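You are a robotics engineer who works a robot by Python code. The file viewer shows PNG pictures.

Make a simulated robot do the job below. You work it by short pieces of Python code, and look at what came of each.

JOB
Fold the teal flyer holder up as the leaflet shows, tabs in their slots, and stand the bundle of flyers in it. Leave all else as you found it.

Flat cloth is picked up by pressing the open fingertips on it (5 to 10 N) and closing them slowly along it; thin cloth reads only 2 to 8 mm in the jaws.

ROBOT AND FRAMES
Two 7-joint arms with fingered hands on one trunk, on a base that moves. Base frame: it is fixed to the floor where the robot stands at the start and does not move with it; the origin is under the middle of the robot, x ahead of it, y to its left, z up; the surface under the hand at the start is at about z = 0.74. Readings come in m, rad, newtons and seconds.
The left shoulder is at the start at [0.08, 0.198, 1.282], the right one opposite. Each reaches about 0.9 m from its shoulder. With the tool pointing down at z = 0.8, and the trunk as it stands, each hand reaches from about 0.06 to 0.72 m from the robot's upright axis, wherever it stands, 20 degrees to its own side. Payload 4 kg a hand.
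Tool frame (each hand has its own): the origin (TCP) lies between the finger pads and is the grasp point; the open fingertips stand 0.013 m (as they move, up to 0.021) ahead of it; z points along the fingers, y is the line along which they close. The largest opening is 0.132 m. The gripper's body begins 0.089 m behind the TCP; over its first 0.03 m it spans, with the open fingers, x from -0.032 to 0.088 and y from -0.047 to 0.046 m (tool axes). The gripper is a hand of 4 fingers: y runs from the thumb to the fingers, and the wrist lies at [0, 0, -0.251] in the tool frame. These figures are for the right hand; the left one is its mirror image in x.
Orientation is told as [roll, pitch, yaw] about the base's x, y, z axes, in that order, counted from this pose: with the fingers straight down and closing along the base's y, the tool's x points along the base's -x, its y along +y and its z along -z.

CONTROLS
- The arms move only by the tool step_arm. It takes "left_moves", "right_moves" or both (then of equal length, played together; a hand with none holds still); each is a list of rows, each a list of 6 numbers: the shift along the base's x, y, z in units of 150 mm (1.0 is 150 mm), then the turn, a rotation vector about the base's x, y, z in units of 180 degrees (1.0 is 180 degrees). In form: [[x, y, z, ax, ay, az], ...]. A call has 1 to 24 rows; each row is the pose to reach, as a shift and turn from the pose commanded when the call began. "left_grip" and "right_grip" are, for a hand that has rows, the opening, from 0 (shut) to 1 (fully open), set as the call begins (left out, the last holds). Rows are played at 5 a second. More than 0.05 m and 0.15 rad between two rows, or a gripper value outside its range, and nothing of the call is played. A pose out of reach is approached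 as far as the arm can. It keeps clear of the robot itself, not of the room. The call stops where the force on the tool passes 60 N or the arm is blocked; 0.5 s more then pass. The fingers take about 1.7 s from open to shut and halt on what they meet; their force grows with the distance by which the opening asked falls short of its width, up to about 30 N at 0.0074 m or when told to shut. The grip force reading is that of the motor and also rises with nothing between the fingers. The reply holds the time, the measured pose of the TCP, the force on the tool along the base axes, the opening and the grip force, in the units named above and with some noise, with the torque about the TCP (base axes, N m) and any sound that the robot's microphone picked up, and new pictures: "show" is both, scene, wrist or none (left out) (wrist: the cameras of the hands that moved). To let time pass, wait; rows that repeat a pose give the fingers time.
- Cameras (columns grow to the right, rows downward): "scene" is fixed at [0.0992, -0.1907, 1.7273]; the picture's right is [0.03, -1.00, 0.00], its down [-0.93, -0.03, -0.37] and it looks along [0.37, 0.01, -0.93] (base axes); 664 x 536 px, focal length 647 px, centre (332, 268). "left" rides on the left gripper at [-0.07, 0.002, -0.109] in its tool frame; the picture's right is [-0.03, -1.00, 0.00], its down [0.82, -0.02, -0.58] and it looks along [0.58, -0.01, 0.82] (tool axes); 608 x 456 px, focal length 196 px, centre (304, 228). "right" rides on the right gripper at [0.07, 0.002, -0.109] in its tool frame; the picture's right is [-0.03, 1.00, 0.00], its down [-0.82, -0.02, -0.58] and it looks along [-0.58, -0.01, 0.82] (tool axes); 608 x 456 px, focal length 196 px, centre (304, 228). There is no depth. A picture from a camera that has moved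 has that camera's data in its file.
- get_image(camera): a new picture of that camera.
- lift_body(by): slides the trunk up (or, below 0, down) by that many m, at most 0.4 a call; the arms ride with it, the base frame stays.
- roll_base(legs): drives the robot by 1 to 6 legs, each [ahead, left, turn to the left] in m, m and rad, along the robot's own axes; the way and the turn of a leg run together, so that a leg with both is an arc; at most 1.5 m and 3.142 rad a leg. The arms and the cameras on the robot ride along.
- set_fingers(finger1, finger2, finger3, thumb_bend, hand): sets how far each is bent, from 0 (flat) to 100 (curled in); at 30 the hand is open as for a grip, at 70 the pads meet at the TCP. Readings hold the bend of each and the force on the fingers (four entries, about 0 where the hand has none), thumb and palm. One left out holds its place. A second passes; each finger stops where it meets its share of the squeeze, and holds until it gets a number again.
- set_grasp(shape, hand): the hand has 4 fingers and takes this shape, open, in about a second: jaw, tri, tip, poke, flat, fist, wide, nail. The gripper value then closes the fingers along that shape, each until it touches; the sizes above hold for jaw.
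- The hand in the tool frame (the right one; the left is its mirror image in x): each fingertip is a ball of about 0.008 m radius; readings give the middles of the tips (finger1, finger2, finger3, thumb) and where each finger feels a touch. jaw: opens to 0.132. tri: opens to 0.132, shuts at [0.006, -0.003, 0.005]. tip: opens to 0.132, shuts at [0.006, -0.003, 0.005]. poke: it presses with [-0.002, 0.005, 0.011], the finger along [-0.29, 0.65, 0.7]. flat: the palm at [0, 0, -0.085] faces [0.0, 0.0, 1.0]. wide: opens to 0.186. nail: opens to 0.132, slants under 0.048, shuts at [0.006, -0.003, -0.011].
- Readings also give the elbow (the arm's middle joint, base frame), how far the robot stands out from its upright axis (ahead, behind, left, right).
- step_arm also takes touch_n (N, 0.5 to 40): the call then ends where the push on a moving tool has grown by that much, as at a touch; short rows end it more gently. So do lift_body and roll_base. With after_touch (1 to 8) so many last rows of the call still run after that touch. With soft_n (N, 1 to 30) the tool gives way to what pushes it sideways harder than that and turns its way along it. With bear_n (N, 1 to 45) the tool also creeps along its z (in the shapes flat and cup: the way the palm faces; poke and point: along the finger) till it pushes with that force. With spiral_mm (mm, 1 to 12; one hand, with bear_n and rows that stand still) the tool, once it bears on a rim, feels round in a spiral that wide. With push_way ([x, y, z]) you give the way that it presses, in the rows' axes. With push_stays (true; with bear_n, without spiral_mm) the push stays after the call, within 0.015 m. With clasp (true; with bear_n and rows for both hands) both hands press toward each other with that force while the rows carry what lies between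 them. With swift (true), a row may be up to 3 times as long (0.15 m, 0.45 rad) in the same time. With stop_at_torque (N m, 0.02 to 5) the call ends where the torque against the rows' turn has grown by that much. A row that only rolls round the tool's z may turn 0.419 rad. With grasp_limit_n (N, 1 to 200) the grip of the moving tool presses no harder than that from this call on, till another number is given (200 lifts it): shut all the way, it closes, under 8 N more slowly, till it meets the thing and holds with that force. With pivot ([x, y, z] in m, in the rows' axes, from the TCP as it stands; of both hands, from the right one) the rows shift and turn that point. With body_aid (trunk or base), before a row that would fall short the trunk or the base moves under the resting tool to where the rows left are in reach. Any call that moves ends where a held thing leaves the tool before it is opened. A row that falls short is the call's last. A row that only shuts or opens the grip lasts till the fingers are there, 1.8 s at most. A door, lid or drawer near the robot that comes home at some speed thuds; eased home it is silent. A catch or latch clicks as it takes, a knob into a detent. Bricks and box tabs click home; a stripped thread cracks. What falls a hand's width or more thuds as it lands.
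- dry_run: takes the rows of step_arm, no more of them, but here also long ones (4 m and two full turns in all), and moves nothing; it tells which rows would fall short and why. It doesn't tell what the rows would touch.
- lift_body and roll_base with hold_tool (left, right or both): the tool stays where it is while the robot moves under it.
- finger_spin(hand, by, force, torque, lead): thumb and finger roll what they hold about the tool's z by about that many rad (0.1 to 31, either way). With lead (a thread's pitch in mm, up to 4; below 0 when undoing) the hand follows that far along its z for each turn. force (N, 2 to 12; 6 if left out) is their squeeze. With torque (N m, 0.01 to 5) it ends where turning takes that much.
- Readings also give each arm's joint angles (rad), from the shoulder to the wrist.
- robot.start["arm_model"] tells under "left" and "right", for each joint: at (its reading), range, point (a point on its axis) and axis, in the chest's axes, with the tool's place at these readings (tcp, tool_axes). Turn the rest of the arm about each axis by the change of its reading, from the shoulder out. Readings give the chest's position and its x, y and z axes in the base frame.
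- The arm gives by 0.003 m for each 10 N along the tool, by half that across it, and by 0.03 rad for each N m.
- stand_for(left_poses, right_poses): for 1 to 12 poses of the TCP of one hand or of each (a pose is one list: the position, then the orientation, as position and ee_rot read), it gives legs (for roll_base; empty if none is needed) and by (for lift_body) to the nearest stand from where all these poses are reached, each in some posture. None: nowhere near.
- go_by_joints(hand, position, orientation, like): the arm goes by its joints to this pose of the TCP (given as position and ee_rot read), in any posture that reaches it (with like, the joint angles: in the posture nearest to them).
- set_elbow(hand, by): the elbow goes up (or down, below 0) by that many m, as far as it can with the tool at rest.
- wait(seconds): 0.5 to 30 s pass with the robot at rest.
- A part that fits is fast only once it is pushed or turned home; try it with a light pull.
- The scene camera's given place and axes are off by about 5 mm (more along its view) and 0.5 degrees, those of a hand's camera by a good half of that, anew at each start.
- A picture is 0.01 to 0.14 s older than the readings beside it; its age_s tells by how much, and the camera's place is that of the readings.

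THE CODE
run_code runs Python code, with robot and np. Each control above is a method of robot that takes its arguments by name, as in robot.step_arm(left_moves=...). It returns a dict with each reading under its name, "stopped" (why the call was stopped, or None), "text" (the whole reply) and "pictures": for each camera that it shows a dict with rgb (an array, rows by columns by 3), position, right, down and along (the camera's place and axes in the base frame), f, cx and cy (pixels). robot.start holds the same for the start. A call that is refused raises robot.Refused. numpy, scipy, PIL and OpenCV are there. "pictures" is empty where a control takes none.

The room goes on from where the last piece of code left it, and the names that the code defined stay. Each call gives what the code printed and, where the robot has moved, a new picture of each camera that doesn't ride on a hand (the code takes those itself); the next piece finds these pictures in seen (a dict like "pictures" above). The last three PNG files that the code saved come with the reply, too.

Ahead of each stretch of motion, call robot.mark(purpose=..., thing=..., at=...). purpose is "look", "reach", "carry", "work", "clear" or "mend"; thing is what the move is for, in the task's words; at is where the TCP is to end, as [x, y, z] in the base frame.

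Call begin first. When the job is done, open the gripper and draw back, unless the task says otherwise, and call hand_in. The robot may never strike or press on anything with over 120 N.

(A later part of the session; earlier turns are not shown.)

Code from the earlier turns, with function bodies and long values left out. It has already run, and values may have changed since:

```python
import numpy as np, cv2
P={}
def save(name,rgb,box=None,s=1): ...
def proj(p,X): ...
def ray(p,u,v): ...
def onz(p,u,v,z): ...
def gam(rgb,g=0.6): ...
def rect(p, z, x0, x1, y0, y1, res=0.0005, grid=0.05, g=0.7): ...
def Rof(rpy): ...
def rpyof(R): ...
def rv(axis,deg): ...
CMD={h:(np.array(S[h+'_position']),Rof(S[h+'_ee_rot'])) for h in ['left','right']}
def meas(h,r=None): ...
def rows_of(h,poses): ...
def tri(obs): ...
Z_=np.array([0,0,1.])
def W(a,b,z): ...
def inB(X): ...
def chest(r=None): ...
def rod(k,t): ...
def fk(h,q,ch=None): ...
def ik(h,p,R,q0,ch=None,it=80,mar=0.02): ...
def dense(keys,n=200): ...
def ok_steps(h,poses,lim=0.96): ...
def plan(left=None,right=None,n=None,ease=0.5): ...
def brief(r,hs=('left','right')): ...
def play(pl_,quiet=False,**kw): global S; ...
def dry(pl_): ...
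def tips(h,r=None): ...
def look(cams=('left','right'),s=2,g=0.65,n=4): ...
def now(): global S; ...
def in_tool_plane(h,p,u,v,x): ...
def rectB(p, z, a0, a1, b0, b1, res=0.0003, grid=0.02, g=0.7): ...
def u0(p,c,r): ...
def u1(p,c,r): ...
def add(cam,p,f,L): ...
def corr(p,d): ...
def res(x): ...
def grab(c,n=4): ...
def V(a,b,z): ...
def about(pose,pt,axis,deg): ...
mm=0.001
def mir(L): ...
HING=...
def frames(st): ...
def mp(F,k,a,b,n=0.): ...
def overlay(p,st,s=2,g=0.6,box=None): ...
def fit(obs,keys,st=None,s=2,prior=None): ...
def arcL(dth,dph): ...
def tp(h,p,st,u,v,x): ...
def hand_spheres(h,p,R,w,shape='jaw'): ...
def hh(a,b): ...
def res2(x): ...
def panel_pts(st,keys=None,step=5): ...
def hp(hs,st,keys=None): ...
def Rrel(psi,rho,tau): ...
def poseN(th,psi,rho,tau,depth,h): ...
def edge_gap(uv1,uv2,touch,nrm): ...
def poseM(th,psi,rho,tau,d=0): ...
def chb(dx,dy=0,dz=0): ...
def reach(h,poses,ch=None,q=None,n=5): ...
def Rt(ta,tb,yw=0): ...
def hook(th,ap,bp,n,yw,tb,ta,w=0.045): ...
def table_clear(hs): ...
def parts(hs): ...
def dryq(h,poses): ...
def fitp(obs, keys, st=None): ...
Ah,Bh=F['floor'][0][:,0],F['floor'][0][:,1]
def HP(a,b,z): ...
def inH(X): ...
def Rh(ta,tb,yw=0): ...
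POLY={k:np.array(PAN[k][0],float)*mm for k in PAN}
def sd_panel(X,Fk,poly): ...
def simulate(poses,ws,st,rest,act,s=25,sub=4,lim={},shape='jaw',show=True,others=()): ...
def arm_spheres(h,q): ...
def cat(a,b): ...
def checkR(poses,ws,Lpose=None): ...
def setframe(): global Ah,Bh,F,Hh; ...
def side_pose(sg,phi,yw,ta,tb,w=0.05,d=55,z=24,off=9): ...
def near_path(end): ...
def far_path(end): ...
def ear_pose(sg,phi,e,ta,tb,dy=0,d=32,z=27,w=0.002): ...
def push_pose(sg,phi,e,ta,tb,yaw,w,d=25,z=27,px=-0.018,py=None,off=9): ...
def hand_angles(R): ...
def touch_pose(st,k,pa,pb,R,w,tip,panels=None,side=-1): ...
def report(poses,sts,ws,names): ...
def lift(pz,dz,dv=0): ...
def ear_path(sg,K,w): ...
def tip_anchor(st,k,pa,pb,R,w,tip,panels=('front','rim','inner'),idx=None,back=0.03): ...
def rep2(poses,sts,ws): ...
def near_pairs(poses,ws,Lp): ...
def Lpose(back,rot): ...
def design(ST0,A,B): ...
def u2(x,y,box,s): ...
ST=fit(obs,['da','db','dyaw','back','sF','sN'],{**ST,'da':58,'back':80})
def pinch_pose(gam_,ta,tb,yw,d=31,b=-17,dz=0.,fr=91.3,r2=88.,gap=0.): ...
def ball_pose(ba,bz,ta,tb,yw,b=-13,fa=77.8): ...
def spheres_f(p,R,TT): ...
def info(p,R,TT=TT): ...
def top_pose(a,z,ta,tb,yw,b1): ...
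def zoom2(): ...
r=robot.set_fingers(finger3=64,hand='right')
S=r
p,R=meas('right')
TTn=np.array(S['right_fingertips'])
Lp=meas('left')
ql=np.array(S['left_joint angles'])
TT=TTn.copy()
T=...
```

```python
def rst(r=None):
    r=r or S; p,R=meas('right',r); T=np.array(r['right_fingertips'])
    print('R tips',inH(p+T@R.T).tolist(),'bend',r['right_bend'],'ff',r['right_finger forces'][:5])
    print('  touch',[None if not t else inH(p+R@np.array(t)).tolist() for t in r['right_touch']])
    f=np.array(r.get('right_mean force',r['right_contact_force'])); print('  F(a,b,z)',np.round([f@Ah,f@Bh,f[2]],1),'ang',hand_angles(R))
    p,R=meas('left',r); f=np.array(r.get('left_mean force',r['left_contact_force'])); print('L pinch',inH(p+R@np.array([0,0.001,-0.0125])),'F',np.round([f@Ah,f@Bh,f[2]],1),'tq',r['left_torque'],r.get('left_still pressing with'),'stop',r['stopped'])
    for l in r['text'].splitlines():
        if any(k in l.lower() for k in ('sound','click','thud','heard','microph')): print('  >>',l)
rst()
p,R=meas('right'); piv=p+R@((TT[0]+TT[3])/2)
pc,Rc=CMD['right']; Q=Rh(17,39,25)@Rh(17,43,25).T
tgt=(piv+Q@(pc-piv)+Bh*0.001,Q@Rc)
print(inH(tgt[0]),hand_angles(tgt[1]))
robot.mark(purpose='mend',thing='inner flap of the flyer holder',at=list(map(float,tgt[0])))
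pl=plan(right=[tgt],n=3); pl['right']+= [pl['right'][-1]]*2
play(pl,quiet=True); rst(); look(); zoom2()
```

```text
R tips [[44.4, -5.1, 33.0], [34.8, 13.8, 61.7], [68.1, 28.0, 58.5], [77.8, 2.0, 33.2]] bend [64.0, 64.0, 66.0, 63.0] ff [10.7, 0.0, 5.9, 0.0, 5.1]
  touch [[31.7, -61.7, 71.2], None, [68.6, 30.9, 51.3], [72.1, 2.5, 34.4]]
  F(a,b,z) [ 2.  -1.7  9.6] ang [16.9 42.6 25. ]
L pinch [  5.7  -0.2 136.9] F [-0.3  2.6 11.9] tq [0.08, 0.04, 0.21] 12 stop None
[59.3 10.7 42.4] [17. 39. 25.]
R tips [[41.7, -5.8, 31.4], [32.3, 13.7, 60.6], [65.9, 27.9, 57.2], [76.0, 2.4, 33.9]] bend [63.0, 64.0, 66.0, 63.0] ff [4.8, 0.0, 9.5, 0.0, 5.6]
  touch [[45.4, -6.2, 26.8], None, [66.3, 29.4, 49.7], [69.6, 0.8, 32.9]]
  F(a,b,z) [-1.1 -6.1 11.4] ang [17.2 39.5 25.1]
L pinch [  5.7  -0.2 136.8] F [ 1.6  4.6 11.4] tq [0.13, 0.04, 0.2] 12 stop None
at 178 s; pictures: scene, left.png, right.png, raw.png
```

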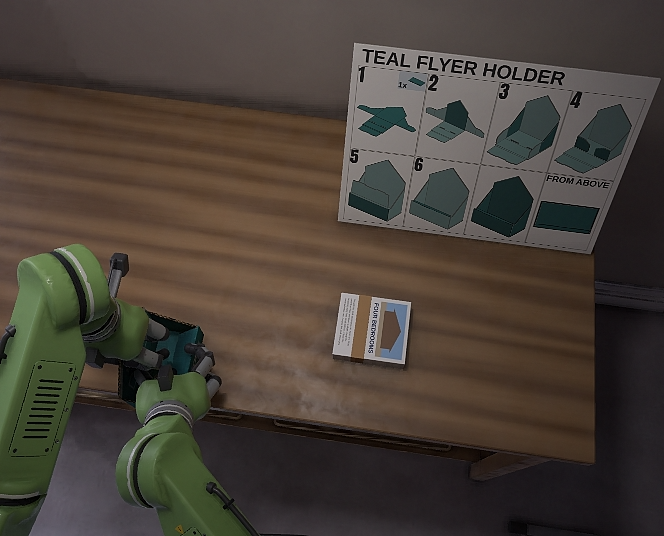

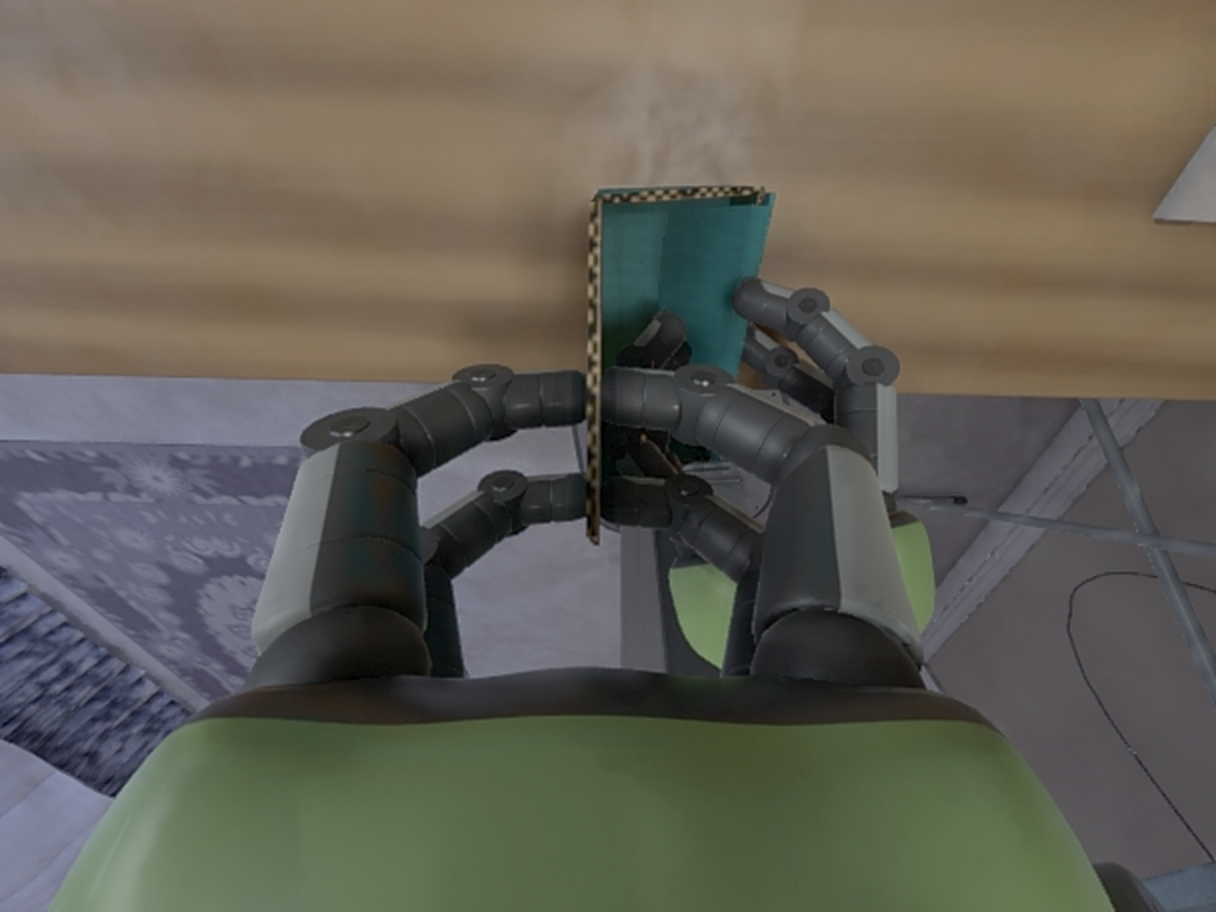

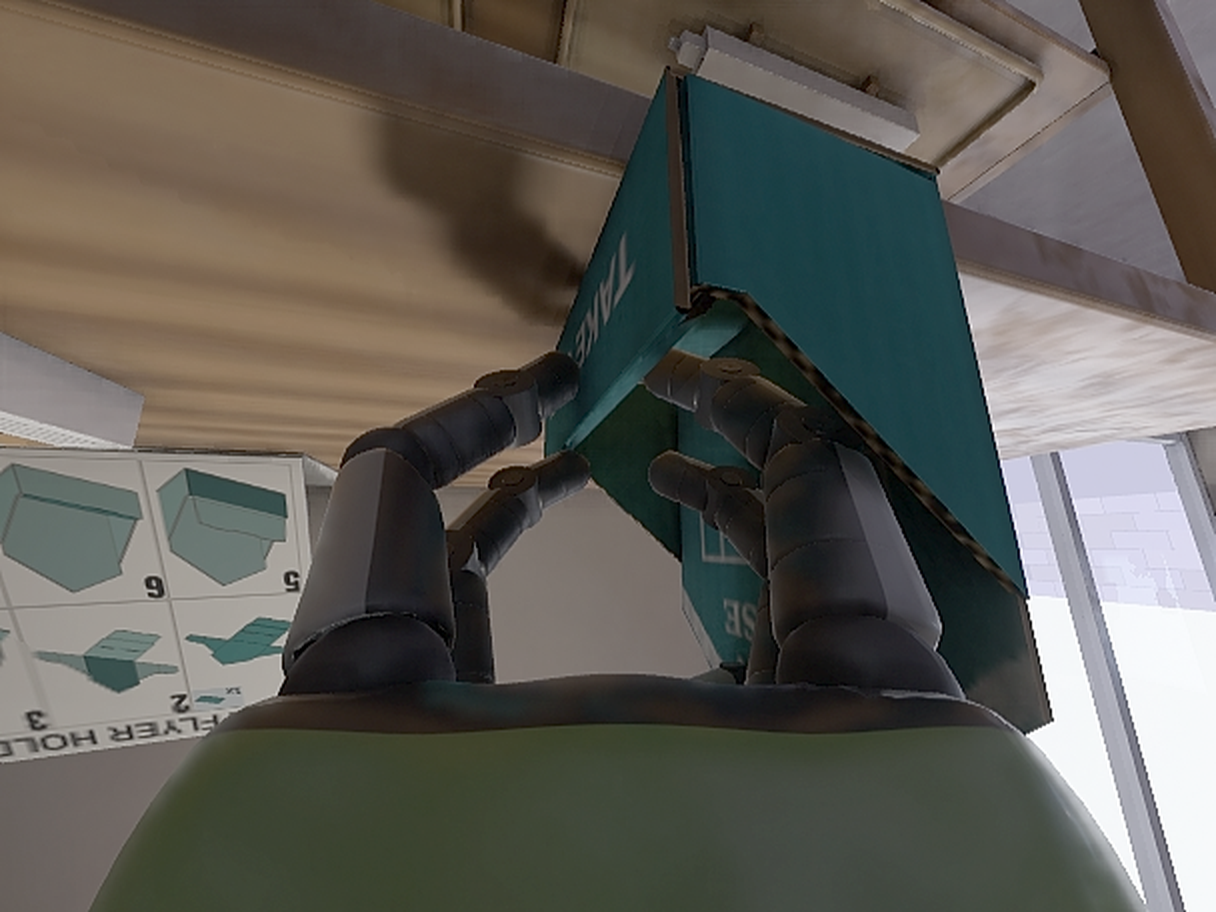

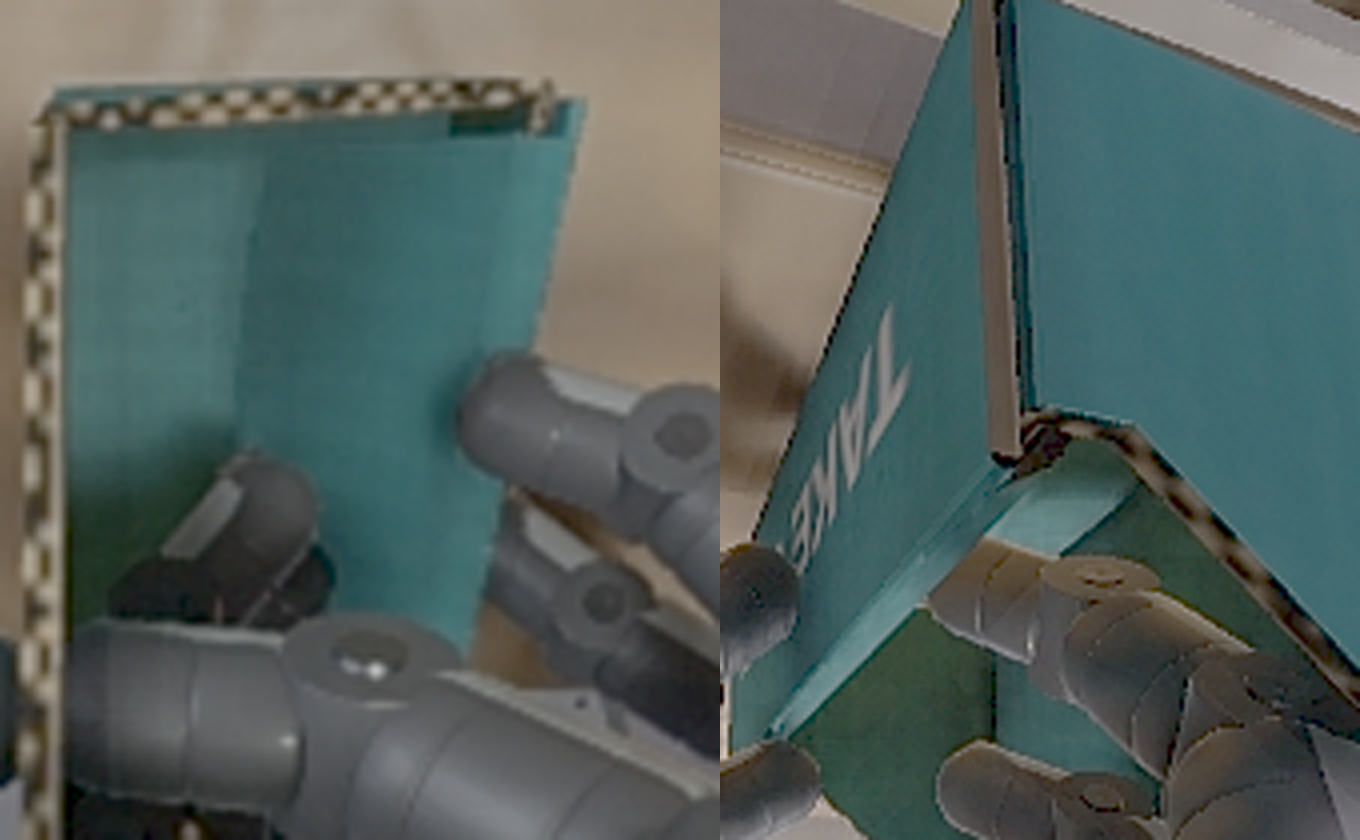

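```python
pL,RL=meas('left'); pinch=pL+RL@np.array([0,0.001,-0.0125]); CMD['left']=(pL,RL)
BK0=ST['back']
pc,Rc=CMD['right']
dn=lambda q,d:(q[0]-Z_*d*mm,q[1])
Lr=[dn(Lpose(BK0,0),d) for d in (2,3.5,4)]+[dn(Lpose(BK0-x,-x),4) for x in (0.6,1.4,2.2,3.0,3.5,3.5,3.5)]
Rr=[(pc+(Ah*a-Z_*d)*mm-Bh*b*mm,Rc) for a,b,d in [(0.5,0.3,1.5),(1,0.6,3),(1.5,1,4)]+[(1.5,1,4.5)]*7]
robot.mark(purpose='work',thing='inner flap of the flyer holder',at=list(map(float,Rr[-1][0])))
play({'left':Lr,'right':Rr},quiet=True); rst(); look(); zoom2()
```

```text
R tips [[43.1, -3.3, 32.5], [33.7, 15.7, 62.3], [66.8, 28.6, 59.5], [75.1, 3.6, 35.3]] bend [62.0, 64.0, 67.0, 63.0] ff [5.2, 0.0, 14.8, 0.0, 3.5]
  touch [[46.9, -4.7, 29.2], None, [65.6, 31.8, 51.3], [69.6, 3.0, 35.4]]
  F(a,b,z) [-4.4 -3.8 17.7] ang [17.9 39.8 25.6]
L pinch [  1.    0.6 136.1] F [ 9.4  4.7 17.2] tq [0.19, -0.01, 0.12] None stop None
at 181 s; pictures: scene, left.png, right.png, raw.png
```

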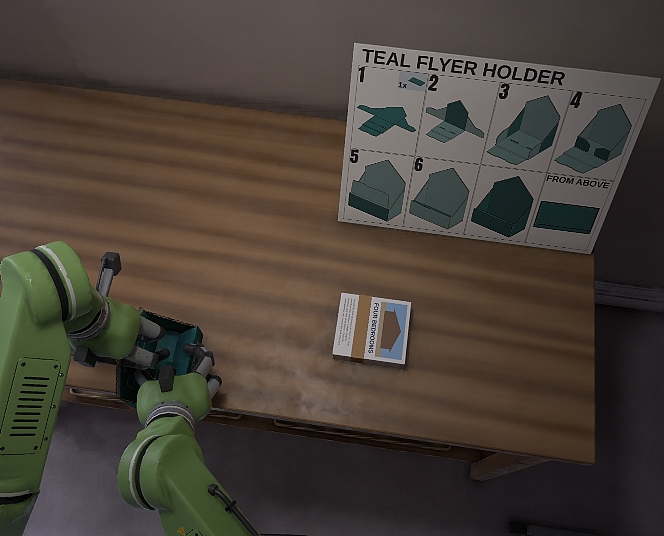

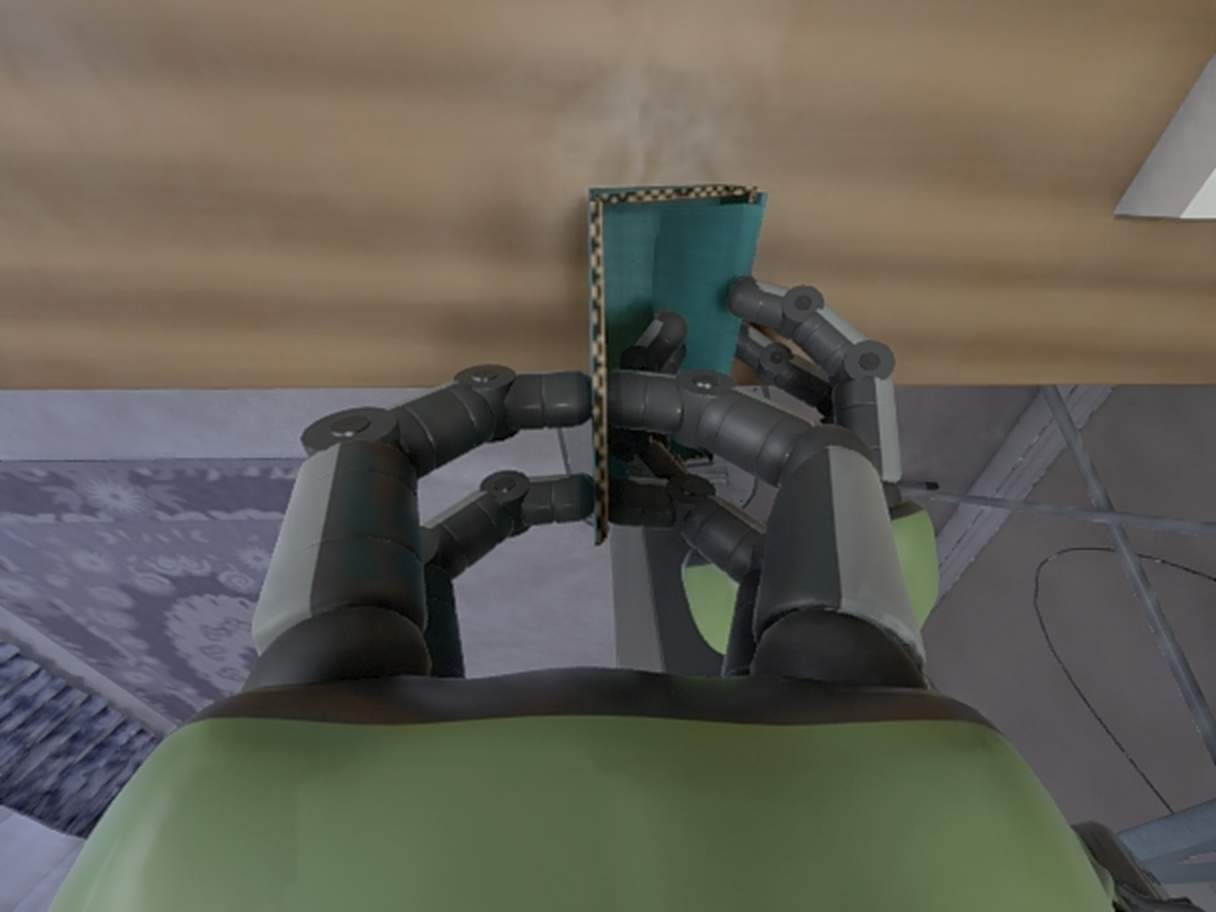

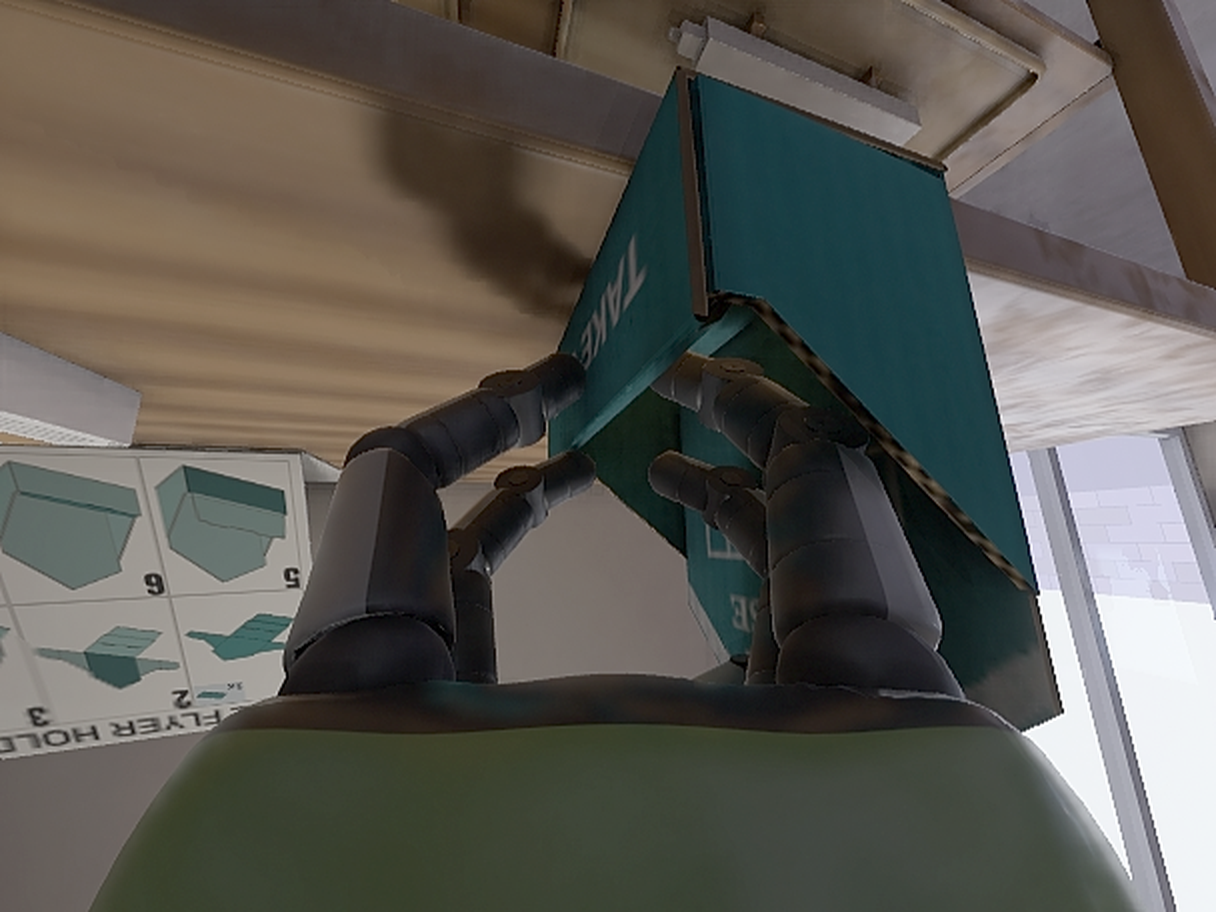

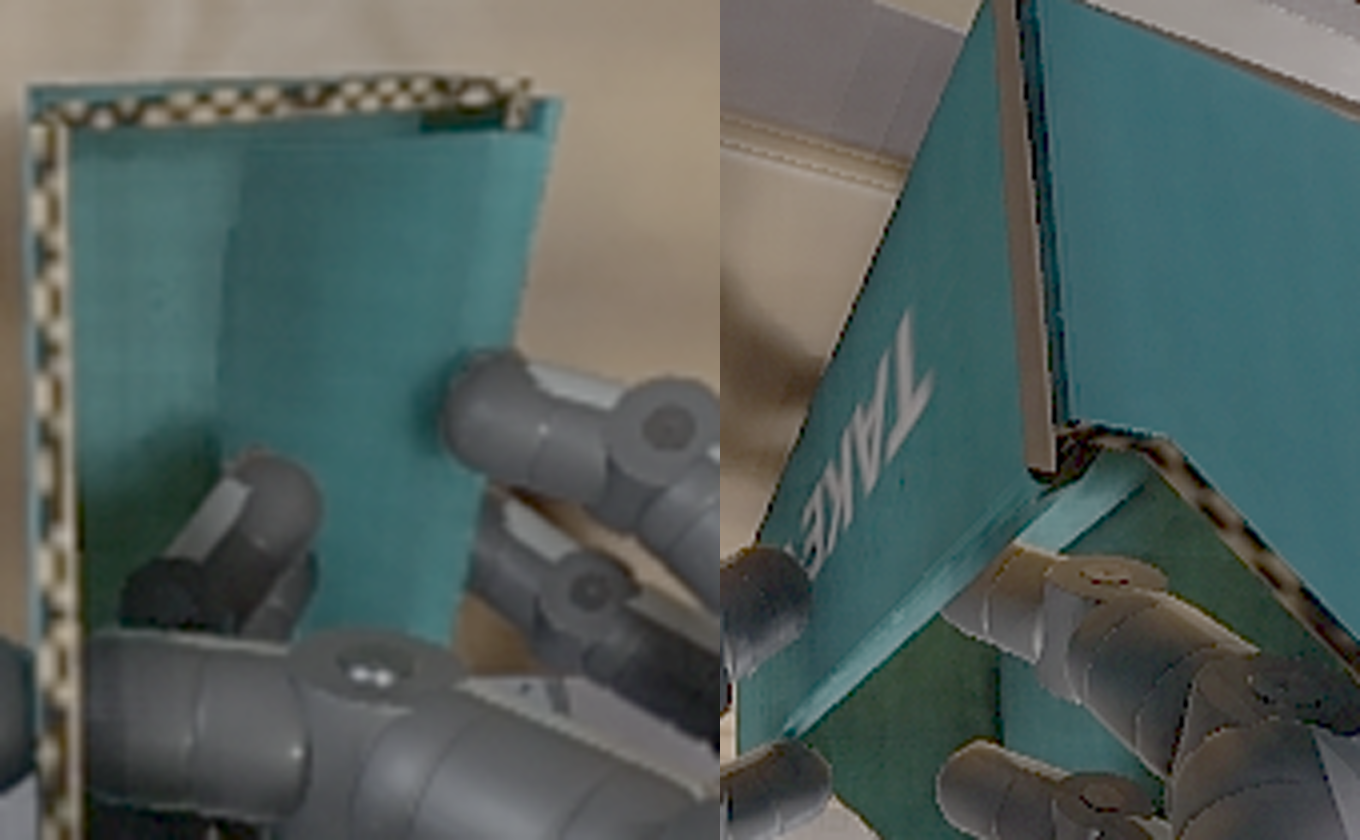

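```python
pc,Rc=CMD['right']
Lr=[dn(Lpose(BK0-x,-3.5),4) for x in (3.6,3.9,4.2,4.6,4.9,5,5,5)]
Rr=[(pc+(Ah*d*0.1-Z_*d)*mm,Rc) for d in (1.5,3.5,5.5,7.5,9,10,10,10)]
play({'left':Lr,'right':Rr},quiet=True); rst(); look(); zoom2()
```

```text
R tips [[42.1, -1.6, 29.3], [33.9, 17.5, 59.5], [64.6, 28.6, 58.7], [74.8, 4.3, 32.6]] bend [62.0, 64.0, 69.0, 64.0] ff [6.4, 0.0, 23.7, 0.0, 2.2]
  touch [[47.2, -2.2, 25.6], None, [64.2, 31.5, 50.3], [68.0, 5.9, 31.1]]
  F(a,b,z) [-3.6 -3.6 30.5] ang [18.4 40.7 25.9]
L pinch [ -1.5   0.4 135.8] F [15.5  7.9 15.9] tq [0.24, 0.0, 0.11] None stop None
at 183 s; pictures: scene, left.png, right.png, raw.png
```

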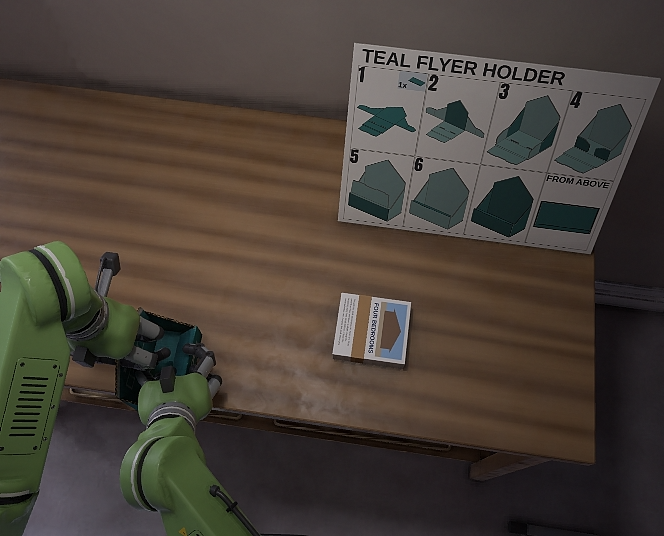

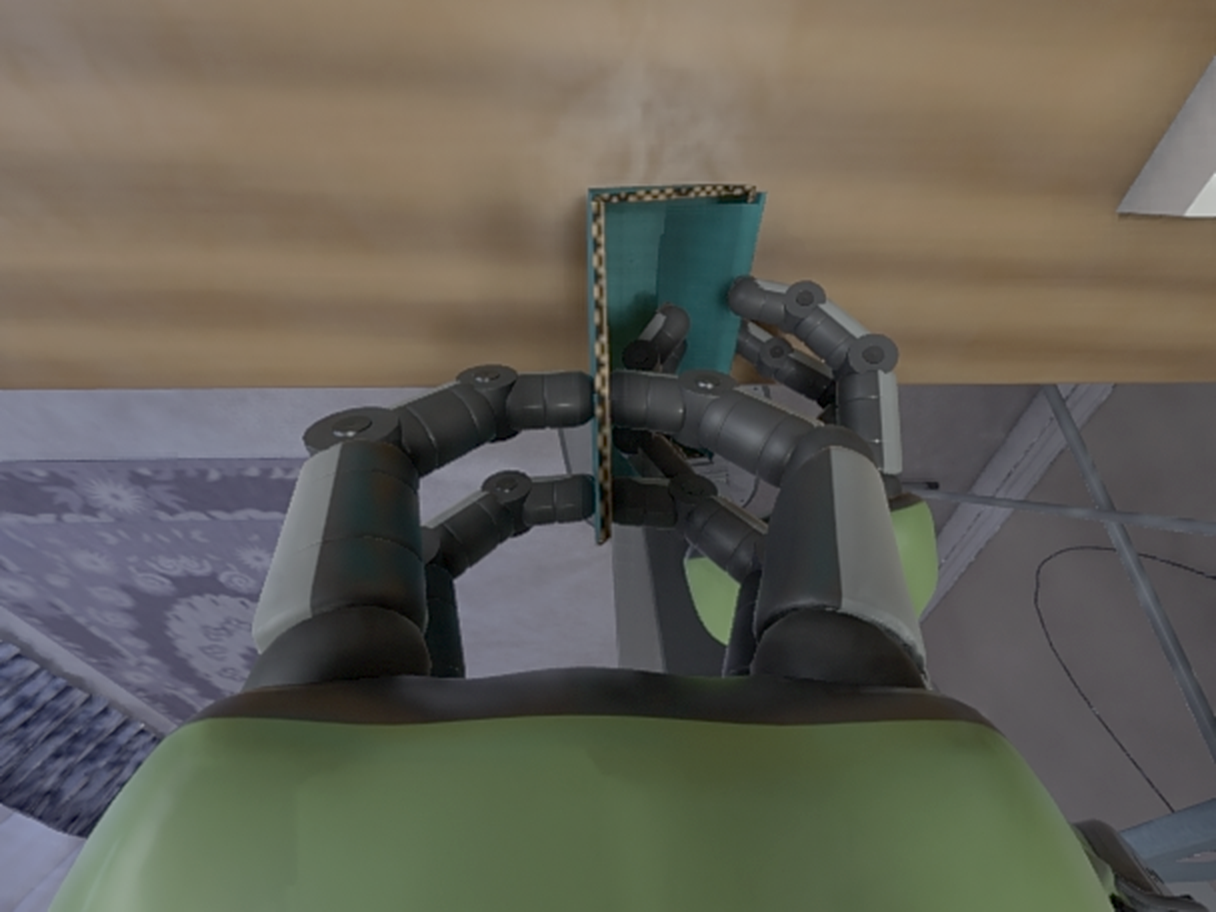

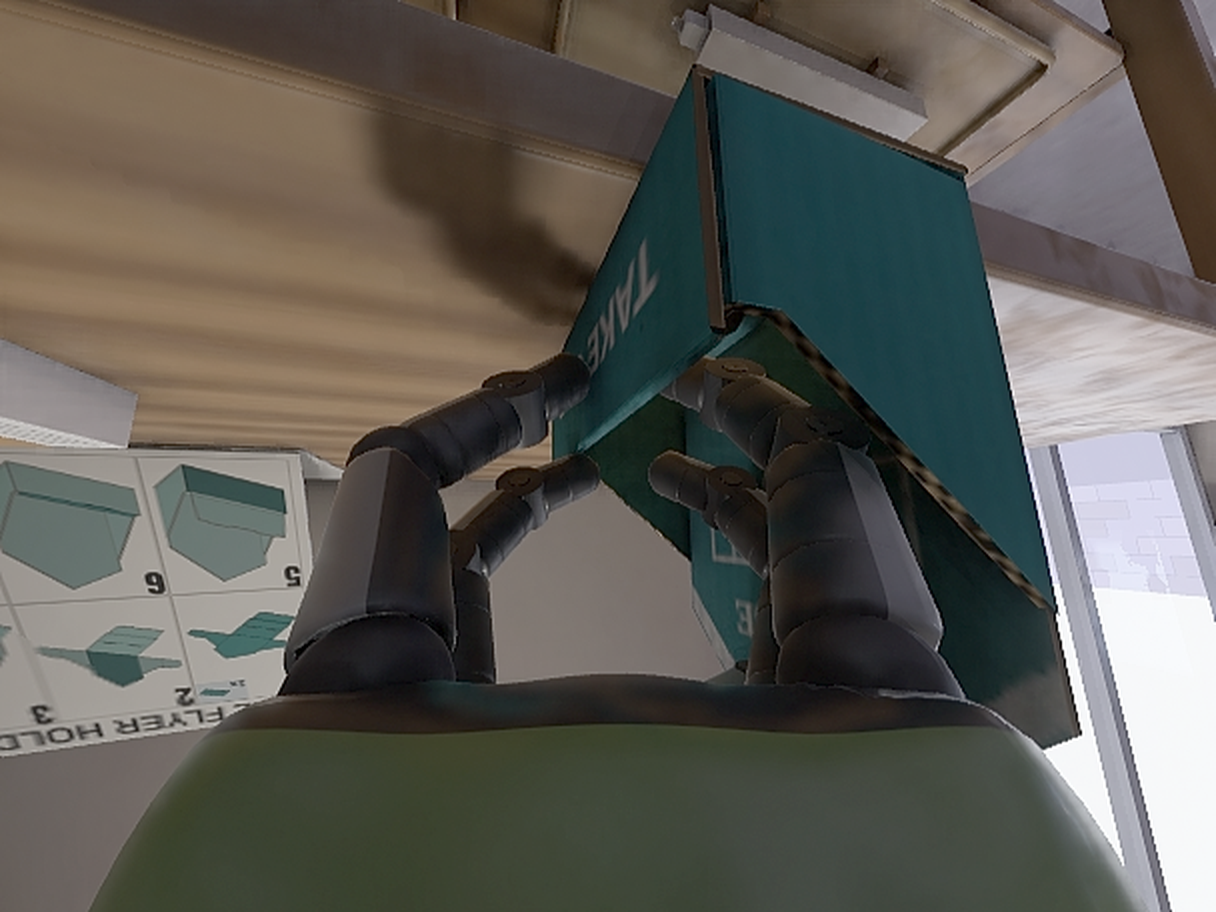

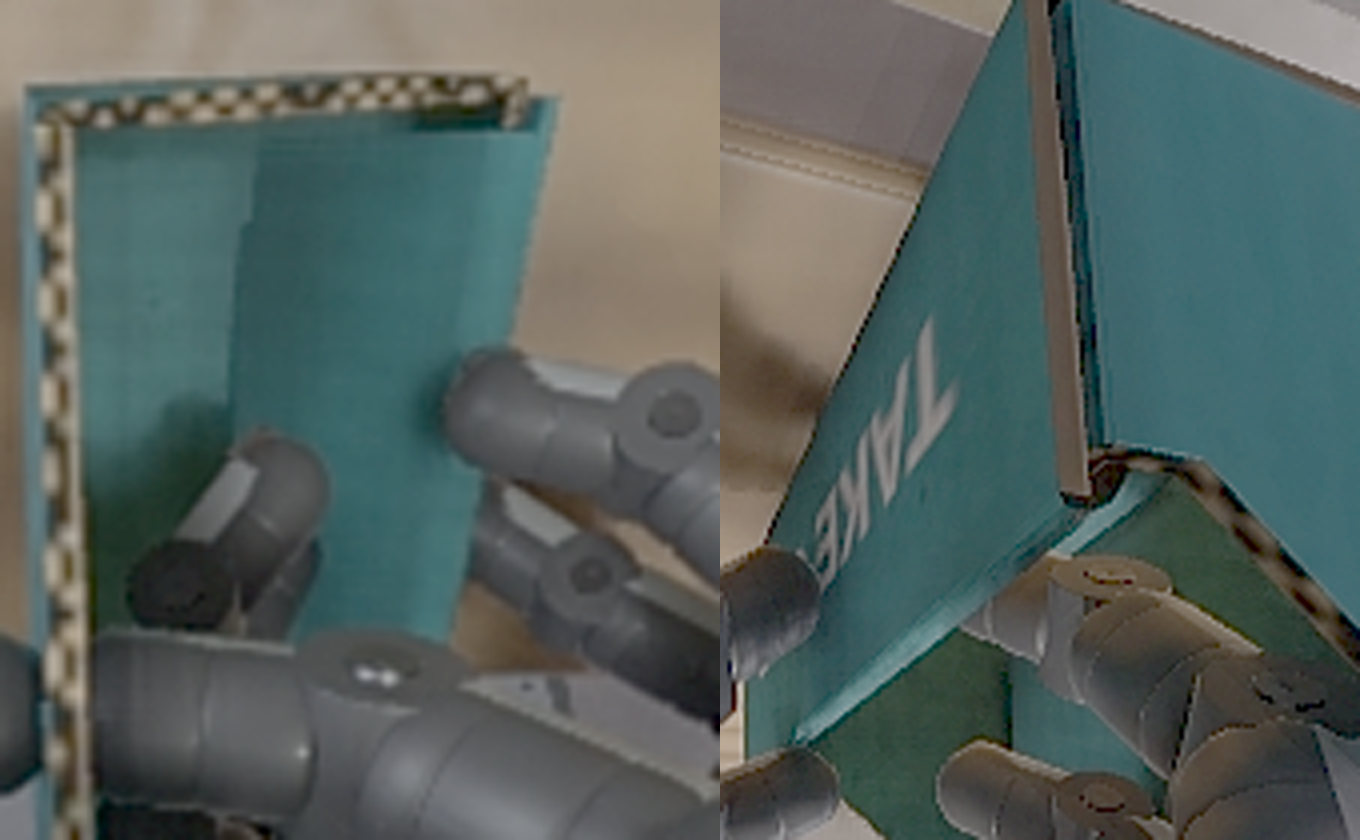

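```python
st=dict(ST); st.update(back=88,front=94,rim=115,inner=25)
save('a.png',cv2.resize(gam(P['right']['rgb'],0.35)[130:200,330:410],(1280,1120),interpolation=cv2.INTER_CUBIC))
save('b.png',cv2.resize(gam(P['left']['rgb'],0.5)[85:165,290:390],(1300,1040),interpolation=cv2.INTER_CUBIC))
```

```text
at 183 s; pictures: a.png, b.png
```

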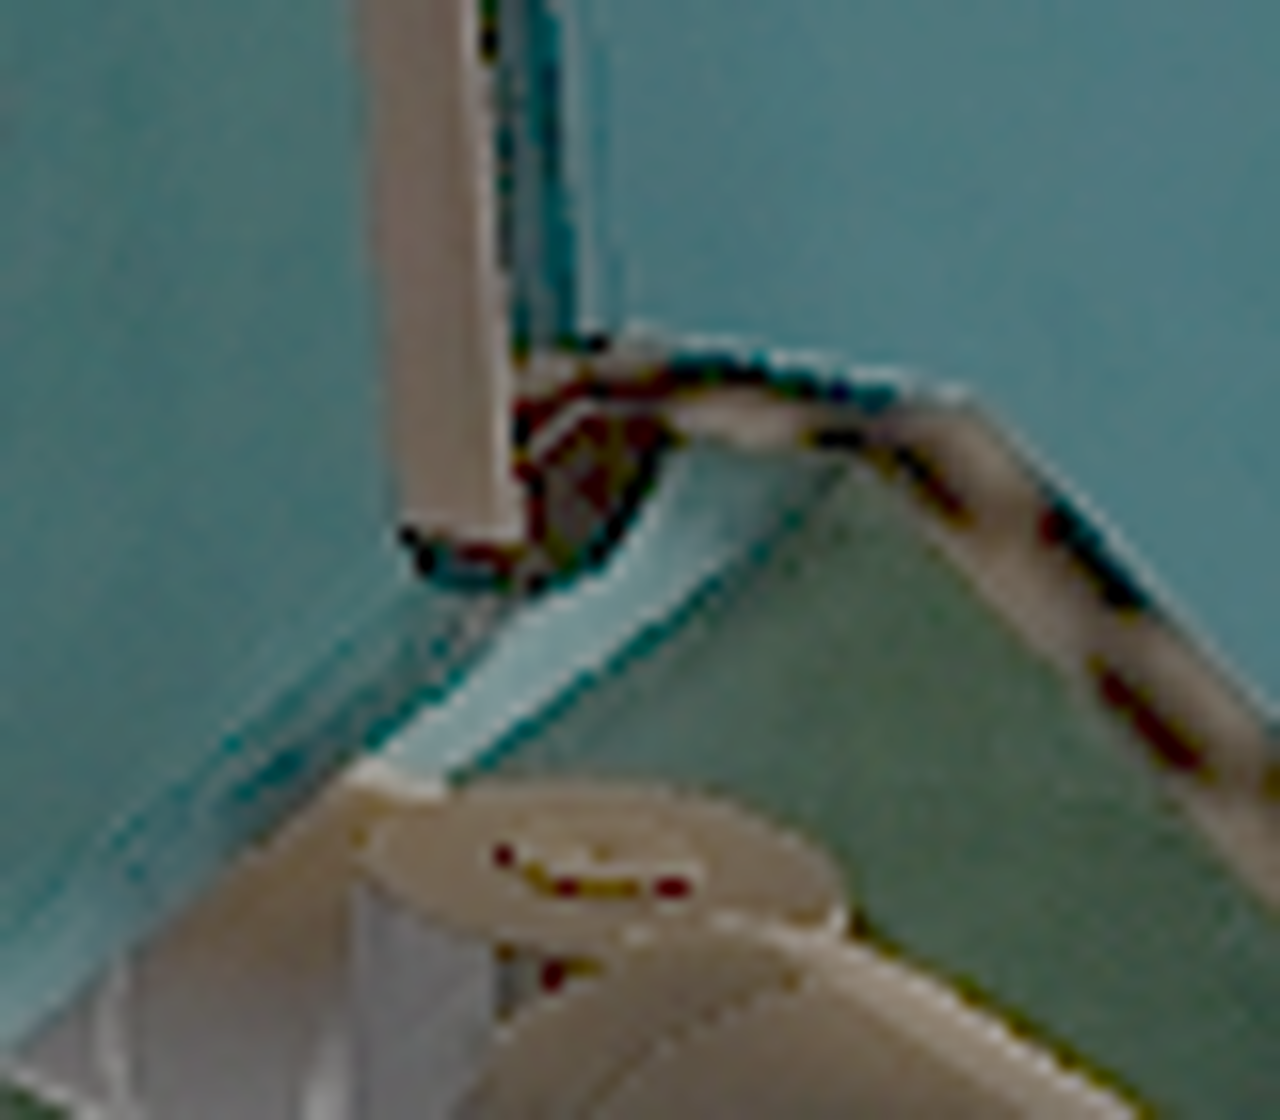

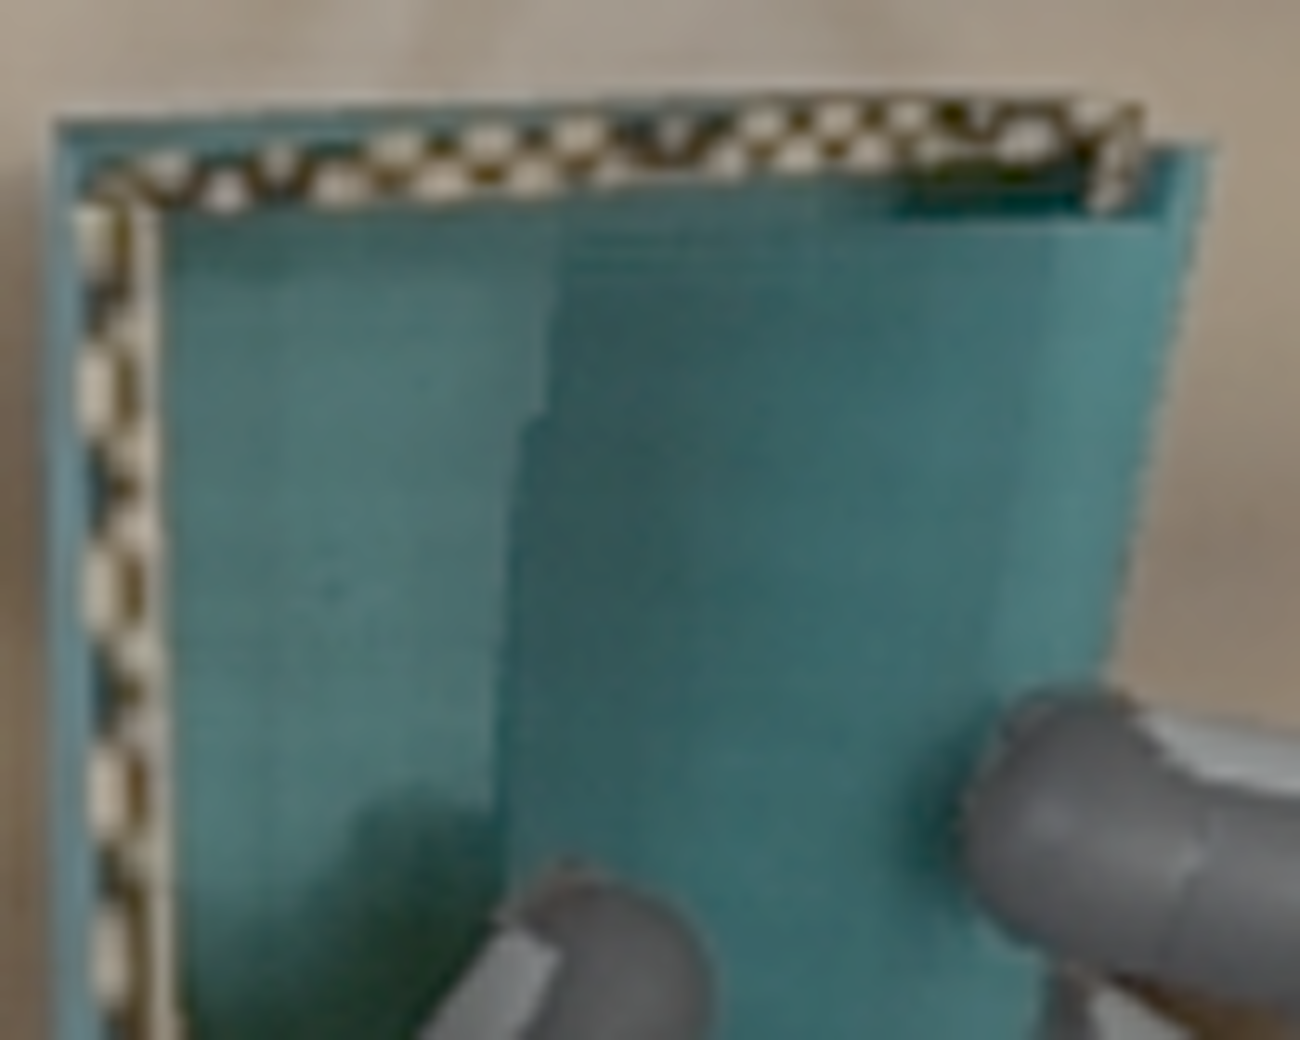

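```python
ra=lambda x,y:((330+x/16)*2,(130+y/16)*2); lb=lambda x,y:((290+x/13)*2,(85+y/13)*2)
obs=[('right','front',117.3,-65.7,*ra(460,540)),('right','front',69.2,-65.7,702,68),('right','sN',-46.5,-122,*ra(945,425)),('right','sN',-95,-64.2,1052,607),('right','sN',-3,-64.2,962,172),
 ('right','rim',123.8,-61.5,*ra(610,490)),
 ('left','front',117.3,65.7,*lb(1195,148)),('left','inner',123.8,61.5,*lb(1065,222)),('left','inner',170,58.3,*lb(572,240)),('left','inner',173,44,*lb(530,432)),('left','sF',-95,64.2,*lb(120,192)),('left','sF',-46,129.8,*lb(1118,115))]
st=dict(ST); st.update(back=88,front=94,rim=115,inner=25)
st=fit(obs,['da','db','dyaw','pitch','back','front','rim','inner','sF','sN'],st)
save('a.png',overlay(P['right'],st,6,0.4,(270,20,480,240))); save('b.png',overlay(P['left'],st,10,0.5,(285,80,400,200)))
```

```text
{'da': 55.6, 'db': -178.6, 'dyaw': -1.0, 'pitch': 0.5, 'back': 91.5, 'front': 89.6, 'rim': 121.8, 'inner': 26.4, 'sF': 87.5, 'sN': 88.0} res [ 1.3 -1.9 -0.5  0.7  0.1  0.1 -0.   4.   0.8  8.6 -1.6  0.6 -0.4 -0.2  0.3  0.   0.1  0.2  0.   1.5  0.   0.5  0.7  0.1]
at 183 s; pictures: a.png, b.png
```

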